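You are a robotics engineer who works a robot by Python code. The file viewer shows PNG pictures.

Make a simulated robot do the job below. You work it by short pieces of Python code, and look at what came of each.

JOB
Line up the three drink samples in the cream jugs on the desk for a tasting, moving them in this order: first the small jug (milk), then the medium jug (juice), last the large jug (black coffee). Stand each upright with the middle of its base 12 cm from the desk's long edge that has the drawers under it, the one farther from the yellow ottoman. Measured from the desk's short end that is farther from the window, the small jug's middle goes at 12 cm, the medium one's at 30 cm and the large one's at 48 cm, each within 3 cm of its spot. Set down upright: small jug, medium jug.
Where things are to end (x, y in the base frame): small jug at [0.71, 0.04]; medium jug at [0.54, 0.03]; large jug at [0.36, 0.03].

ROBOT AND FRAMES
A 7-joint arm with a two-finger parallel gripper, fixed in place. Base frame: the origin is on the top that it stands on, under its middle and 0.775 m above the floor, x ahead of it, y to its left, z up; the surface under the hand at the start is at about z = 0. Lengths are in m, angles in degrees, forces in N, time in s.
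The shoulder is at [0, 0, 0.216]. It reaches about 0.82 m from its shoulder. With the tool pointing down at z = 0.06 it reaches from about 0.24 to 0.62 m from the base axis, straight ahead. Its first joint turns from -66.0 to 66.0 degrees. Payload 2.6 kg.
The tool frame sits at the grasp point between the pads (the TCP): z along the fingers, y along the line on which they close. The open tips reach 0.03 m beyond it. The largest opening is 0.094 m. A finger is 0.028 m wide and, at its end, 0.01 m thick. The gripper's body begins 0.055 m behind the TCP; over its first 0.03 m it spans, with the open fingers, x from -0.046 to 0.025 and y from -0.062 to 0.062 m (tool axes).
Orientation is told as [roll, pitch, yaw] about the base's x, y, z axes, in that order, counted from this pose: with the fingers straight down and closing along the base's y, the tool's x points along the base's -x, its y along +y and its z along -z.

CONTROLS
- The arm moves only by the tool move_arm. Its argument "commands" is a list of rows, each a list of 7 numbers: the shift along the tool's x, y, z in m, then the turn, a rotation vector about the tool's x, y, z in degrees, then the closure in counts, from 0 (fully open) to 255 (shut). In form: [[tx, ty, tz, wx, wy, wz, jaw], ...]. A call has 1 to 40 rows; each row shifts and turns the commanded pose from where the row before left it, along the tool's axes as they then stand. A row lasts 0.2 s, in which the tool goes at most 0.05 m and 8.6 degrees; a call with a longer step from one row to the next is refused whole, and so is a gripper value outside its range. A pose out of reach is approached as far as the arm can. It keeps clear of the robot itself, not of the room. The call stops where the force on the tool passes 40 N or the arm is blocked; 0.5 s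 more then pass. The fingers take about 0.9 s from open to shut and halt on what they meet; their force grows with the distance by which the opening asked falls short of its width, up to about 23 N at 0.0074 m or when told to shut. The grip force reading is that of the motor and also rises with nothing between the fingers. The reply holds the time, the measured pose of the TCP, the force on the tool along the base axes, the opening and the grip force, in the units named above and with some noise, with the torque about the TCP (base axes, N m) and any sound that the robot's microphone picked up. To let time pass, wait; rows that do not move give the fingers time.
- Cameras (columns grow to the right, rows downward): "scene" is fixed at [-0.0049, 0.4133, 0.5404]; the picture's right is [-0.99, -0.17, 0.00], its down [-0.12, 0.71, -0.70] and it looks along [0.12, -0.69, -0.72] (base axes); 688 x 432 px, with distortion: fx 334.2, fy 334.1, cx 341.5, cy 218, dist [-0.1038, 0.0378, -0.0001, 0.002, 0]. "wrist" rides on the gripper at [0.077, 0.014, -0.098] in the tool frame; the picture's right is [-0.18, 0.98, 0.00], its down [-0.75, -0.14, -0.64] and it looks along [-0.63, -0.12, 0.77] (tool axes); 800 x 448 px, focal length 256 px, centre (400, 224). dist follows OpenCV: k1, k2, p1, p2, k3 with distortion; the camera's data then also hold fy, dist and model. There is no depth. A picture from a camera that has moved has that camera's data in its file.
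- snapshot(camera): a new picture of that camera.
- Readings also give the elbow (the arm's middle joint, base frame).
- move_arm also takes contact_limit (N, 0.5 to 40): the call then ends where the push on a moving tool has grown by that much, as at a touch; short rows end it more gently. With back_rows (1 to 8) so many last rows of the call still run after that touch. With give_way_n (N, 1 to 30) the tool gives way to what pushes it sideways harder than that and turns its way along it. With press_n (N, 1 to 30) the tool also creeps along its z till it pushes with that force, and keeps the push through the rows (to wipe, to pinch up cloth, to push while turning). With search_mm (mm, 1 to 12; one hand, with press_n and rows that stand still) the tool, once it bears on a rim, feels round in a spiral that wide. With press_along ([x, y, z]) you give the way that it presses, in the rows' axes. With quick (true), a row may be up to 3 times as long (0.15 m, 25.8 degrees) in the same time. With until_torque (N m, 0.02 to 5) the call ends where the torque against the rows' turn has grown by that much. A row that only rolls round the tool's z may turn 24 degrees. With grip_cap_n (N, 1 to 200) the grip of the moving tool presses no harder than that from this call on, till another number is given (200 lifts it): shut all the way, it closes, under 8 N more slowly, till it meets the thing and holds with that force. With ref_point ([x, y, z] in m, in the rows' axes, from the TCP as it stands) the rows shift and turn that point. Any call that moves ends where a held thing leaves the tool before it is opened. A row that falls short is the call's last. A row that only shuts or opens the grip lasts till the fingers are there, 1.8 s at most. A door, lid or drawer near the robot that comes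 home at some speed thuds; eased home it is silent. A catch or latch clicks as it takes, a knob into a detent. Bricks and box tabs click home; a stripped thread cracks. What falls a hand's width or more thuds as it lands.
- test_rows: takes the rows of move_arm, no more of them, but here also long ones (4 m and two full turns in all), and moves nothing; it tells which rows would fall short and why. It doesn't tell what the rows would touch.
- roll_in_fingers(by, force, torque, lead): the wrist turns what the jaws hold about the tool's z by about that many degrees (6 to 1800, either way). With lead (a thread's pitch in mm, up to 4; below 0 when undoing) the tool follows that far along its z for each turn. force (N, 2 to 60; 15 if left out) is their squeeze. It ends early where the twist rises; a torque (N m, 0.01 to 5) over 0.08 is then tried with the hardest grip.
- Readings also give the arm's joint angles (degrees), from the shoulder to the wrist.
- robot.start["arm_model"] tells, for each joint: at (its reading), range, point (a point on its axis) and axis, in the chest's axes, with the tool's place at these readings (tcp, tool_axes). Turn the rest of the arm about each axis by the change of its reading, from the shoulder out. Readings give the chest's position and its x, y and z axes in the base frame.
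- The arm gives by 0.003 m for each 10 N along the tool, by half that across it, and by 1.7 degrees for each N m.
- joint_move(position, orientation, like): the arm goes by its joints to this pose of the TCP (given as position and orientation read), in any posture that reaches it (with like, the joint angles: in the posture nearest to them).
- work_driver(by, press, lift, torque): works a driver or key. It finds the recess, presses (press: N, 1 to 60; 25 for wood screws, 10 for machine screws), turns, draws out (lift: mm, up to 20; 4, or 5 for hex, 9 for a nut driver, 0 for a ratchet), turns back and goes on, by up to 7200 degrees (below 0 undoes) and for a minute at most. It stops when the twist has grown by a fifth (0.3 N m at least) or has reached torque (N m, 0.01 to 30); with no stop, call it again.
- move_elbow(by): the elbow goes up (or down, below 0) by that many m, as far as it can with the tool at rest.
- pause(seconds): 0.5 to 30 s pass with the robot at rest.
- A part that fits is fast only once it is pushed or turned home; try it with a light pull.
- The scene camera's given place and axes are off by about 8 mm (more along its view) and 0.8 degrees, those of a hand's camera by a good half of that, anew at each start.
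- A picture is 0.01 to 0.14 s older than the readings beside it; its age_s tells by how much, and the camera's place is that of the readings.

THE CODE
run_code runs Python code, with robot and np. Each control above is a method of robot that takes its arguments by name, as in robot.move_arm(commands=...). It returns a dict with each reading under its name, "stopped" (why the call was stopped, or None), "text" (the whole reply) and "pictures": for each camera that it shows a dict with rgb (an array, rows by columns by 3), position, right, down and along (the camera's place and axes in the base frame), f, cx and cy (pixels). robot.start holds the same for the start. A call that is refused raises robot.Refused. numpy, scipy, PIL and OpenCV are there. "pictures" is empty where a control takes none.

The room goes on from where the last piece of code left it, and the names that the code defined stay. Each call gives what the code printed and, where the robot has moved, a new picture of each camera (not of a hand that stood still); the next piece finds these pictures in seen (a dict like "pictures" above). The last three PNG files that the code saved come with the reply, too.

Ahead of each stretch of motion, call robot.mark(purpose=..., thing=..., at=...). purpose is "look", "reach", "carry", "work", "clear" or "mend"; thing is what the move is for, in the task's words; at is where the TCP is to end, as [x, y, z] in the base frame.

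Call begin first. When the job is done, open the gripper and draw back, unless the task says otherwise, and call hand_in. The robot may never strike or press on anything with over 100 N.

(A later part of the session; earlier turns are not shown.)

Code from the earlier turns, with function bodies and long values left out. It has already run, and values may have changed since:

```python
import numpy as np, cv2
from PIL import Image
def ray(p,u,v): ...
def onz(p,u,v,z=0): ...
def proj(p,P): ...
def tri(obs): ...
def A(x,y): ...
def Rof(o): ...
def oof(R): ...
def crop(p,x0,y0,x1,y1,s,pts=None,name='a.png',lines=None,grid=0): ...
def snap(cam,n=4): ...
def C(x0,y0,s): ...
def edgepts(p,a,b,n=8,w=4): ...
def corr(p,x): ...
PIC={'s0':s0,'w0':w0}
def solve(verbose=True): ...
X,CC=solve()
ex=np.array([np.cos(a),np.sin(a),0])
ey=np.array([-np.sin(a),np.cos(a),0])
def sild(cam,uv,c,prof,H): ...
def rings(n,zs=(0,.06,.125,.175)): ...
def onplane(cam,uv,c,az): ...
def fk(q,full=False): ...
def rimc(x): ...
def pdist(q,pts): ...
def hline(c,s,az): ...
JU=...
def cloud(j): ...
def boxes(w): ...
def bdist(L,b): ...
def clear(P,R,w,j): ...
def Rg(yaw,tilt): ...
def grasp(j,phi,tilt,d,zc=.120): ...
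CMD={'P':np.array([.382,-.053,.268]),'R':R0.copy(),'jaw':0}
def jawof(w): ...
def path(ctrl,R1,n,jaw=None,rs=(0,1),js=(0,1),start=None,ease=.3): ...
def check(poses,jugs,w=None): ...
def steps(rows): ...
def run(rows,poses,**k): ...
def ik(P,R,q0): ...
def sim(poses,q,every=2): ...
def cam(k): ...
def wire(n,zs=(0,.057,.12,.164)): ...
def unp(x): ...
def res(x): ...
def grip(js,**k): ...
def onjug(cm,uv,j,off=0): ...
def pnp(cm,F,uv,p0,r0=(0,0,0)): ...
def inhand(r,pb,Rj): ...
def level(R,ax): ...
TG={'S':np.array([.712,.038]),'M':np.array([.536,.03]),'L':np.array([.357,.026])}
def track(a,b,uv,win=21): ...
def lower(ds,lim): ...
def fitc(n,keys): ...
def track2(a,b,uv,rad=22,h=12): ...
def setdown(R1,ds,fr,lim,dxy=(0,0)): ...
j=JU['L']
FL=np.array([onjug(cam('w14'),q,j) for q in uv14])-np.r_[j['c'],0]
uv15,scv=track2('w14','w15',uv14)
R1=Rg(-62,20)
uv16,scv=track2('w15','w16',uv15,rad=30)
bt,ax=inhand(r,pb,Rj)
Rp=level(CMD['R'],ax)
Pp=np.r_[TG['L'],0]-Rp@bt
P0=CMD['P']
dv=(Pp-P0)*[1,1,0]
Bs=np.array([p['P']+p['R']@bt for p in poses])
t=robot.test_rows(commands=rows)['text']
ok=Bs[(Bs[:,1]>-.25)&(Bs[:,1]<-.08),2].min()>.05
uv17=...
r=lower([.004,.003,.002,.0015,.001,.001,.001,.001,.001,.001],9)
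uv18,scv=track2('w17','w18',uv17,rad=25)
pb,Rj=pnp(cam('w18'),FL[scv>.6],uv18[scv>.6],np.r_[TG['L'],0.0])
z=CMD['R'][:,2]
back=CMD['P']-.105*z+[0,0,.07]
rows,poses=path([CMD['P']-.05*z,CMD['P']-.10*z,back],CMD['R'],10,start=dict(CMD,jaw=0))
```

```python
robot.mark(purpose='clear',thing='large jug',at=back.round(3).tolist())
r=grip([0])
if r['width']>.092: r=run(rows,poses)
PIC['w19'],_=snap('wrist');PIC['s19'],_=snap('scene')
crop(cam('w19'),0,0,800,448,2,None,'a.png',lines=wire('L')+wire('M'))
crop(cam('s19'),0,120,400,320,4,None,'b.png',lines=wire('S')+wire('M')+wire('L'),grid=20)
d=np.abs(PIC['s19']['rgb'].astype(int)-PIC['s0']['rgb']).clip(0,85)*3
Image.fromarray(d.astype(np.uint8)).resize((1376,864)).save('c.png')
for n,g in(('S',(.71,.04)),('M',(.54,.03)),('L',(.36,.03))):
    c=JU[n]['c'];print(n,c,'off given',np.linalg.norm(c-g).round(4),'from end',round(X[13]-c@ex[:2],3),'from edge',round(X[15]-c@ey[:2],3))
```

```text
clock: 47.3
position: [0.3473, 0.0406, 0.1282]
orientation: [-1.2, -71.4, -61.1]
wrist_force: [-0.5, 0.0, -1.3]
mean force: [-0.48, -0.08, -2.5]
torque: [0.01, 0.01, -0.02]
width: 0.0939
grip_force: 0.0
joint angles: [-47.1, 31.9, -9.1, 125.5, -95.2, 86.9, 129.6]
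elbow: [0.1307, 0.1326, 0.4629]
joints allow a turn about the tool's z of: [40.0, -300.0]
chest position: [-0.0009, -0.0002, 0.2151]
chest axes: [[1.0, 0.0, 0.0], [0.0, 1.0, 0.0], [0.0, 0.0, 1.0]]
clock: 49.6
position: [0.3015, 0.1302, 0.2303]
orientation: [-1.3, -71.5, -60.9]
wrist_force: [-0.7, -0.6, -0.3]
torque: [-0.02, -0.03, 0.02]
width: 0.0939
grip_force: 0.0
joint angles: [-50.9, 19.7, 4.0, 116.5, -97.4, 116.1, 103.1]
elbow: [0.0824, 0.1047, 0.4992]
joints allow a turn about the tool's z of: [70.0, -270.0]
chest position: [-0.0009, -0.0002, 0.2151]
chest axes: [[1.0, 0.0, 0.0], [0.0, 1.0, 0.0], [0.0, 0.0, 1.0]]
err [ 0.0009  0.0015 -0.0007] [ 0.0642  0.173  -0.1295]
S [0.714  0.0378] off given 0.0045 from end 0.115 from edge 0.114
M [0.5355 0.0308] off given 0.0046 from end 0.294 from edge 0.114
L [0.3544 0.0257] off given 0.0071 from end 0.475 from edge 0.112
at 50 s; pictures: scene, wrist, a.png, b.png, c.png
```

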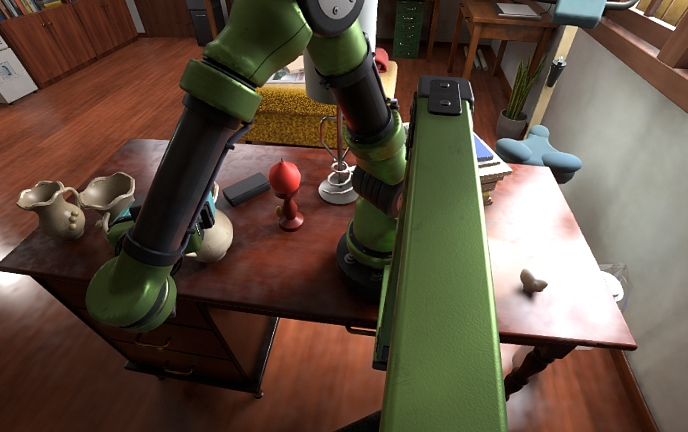

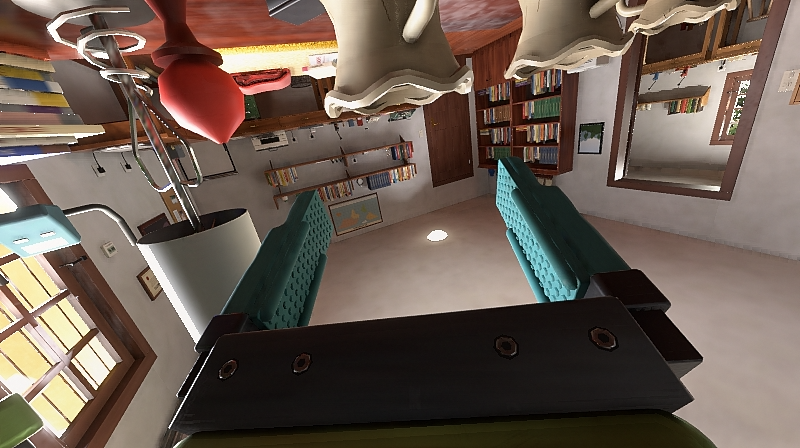

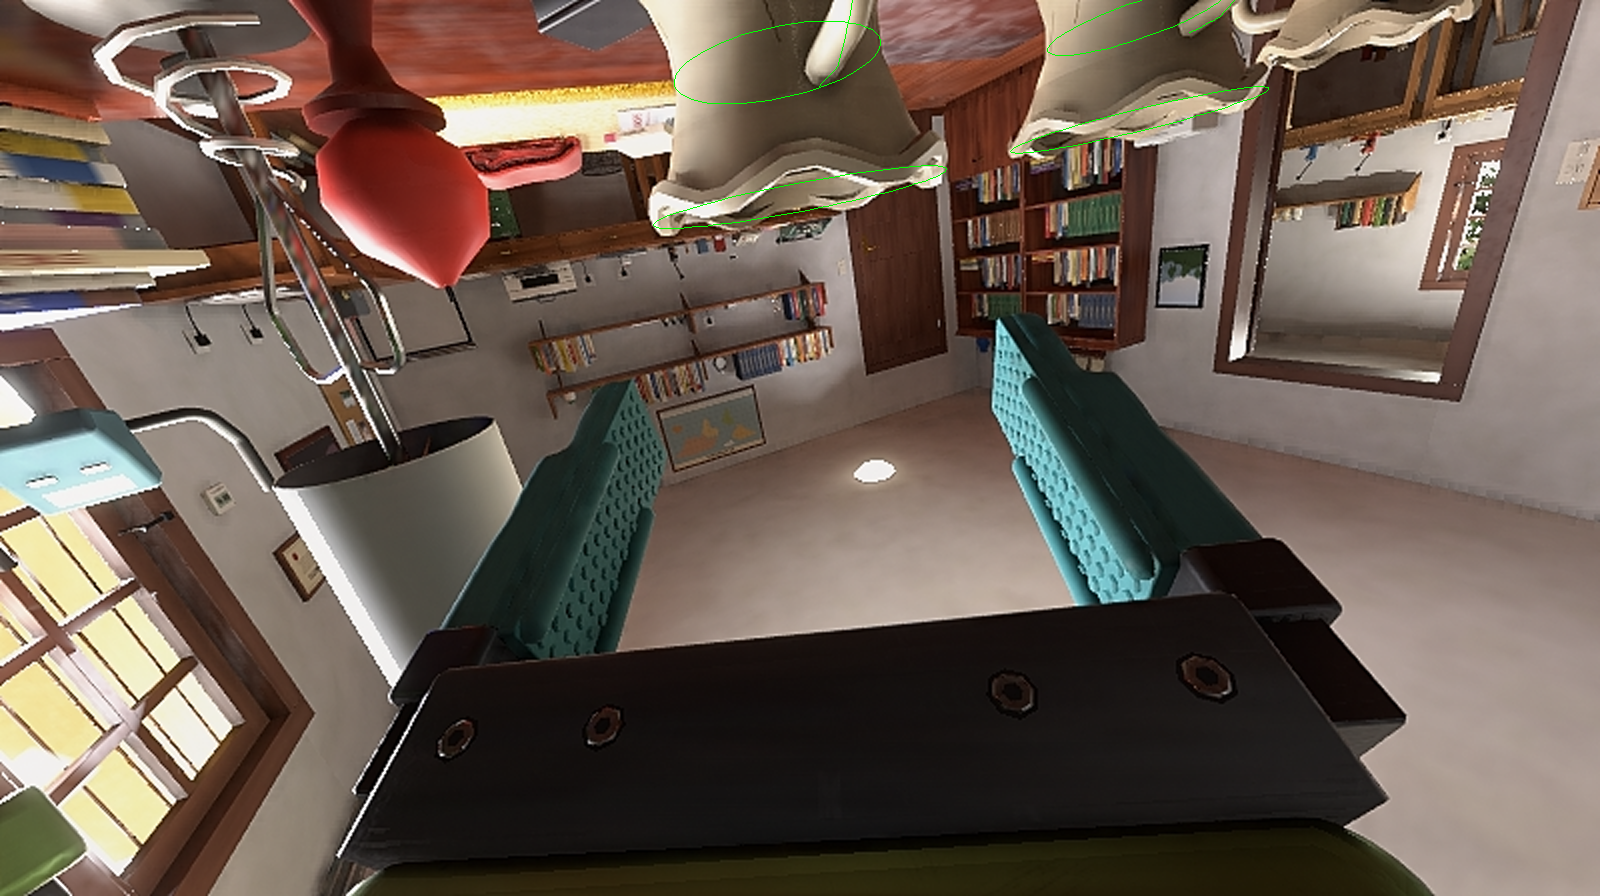

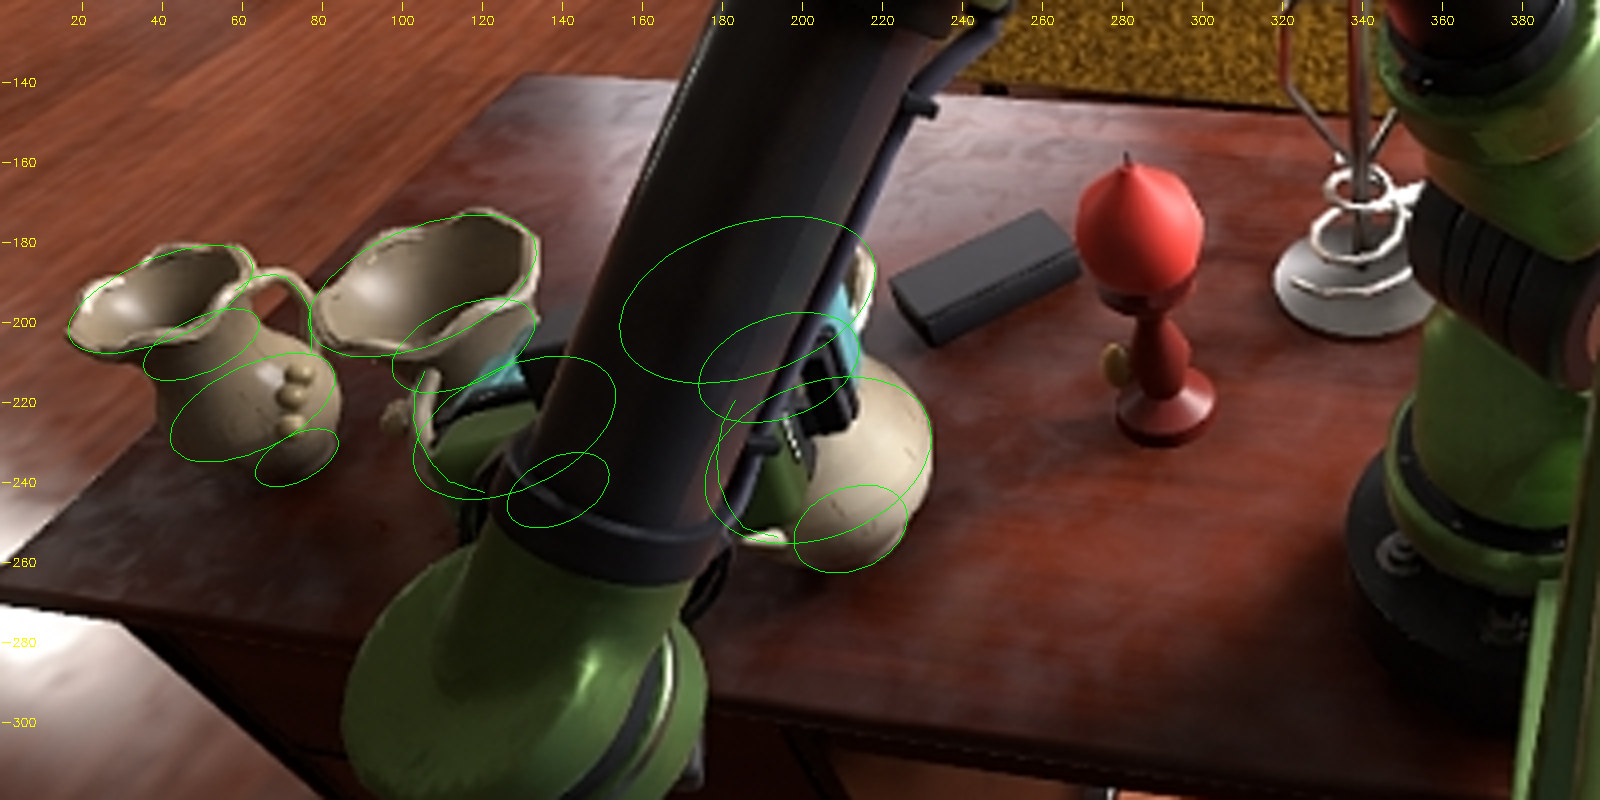

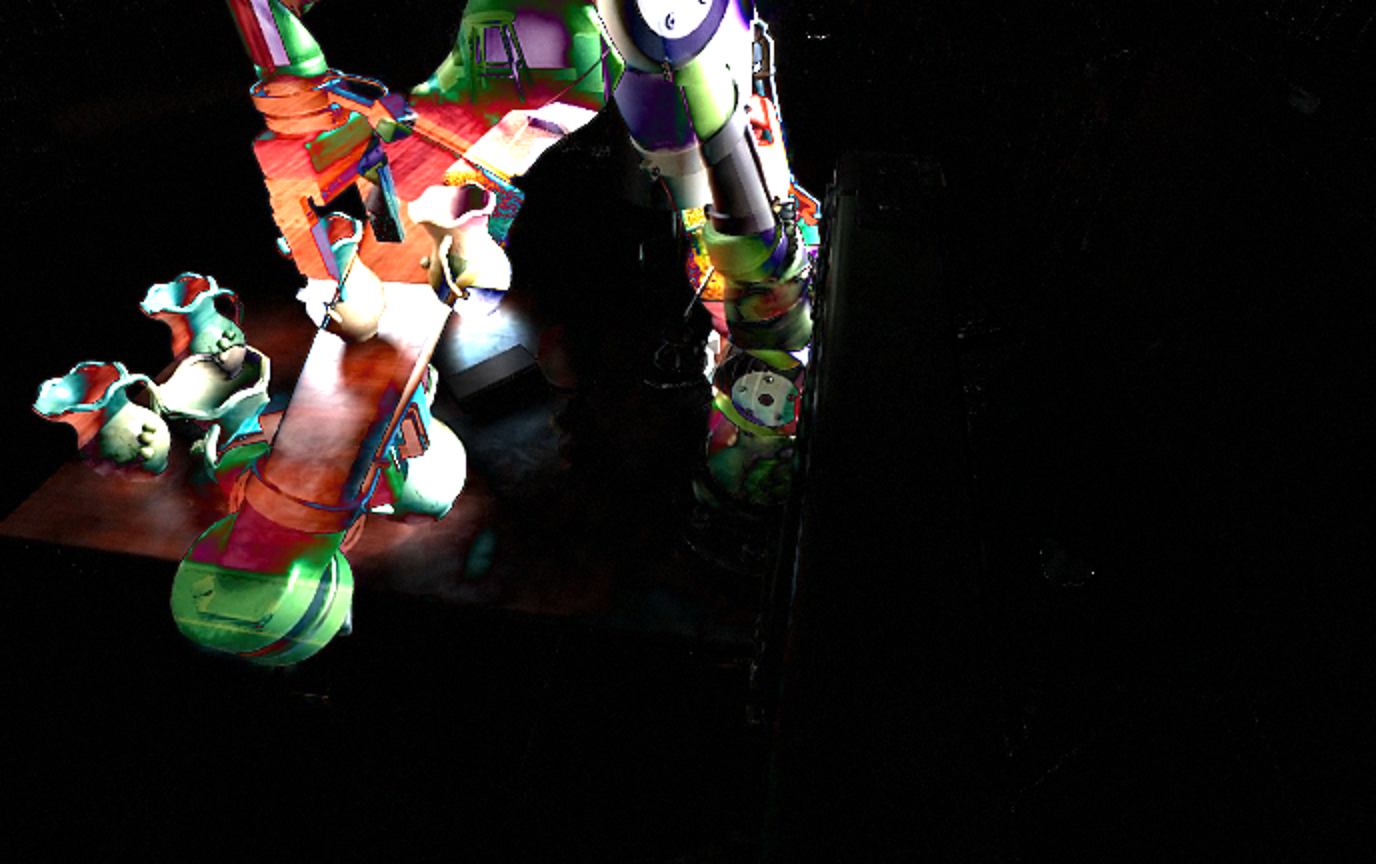

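Request:
hand_in()

```text
Handed in.
```

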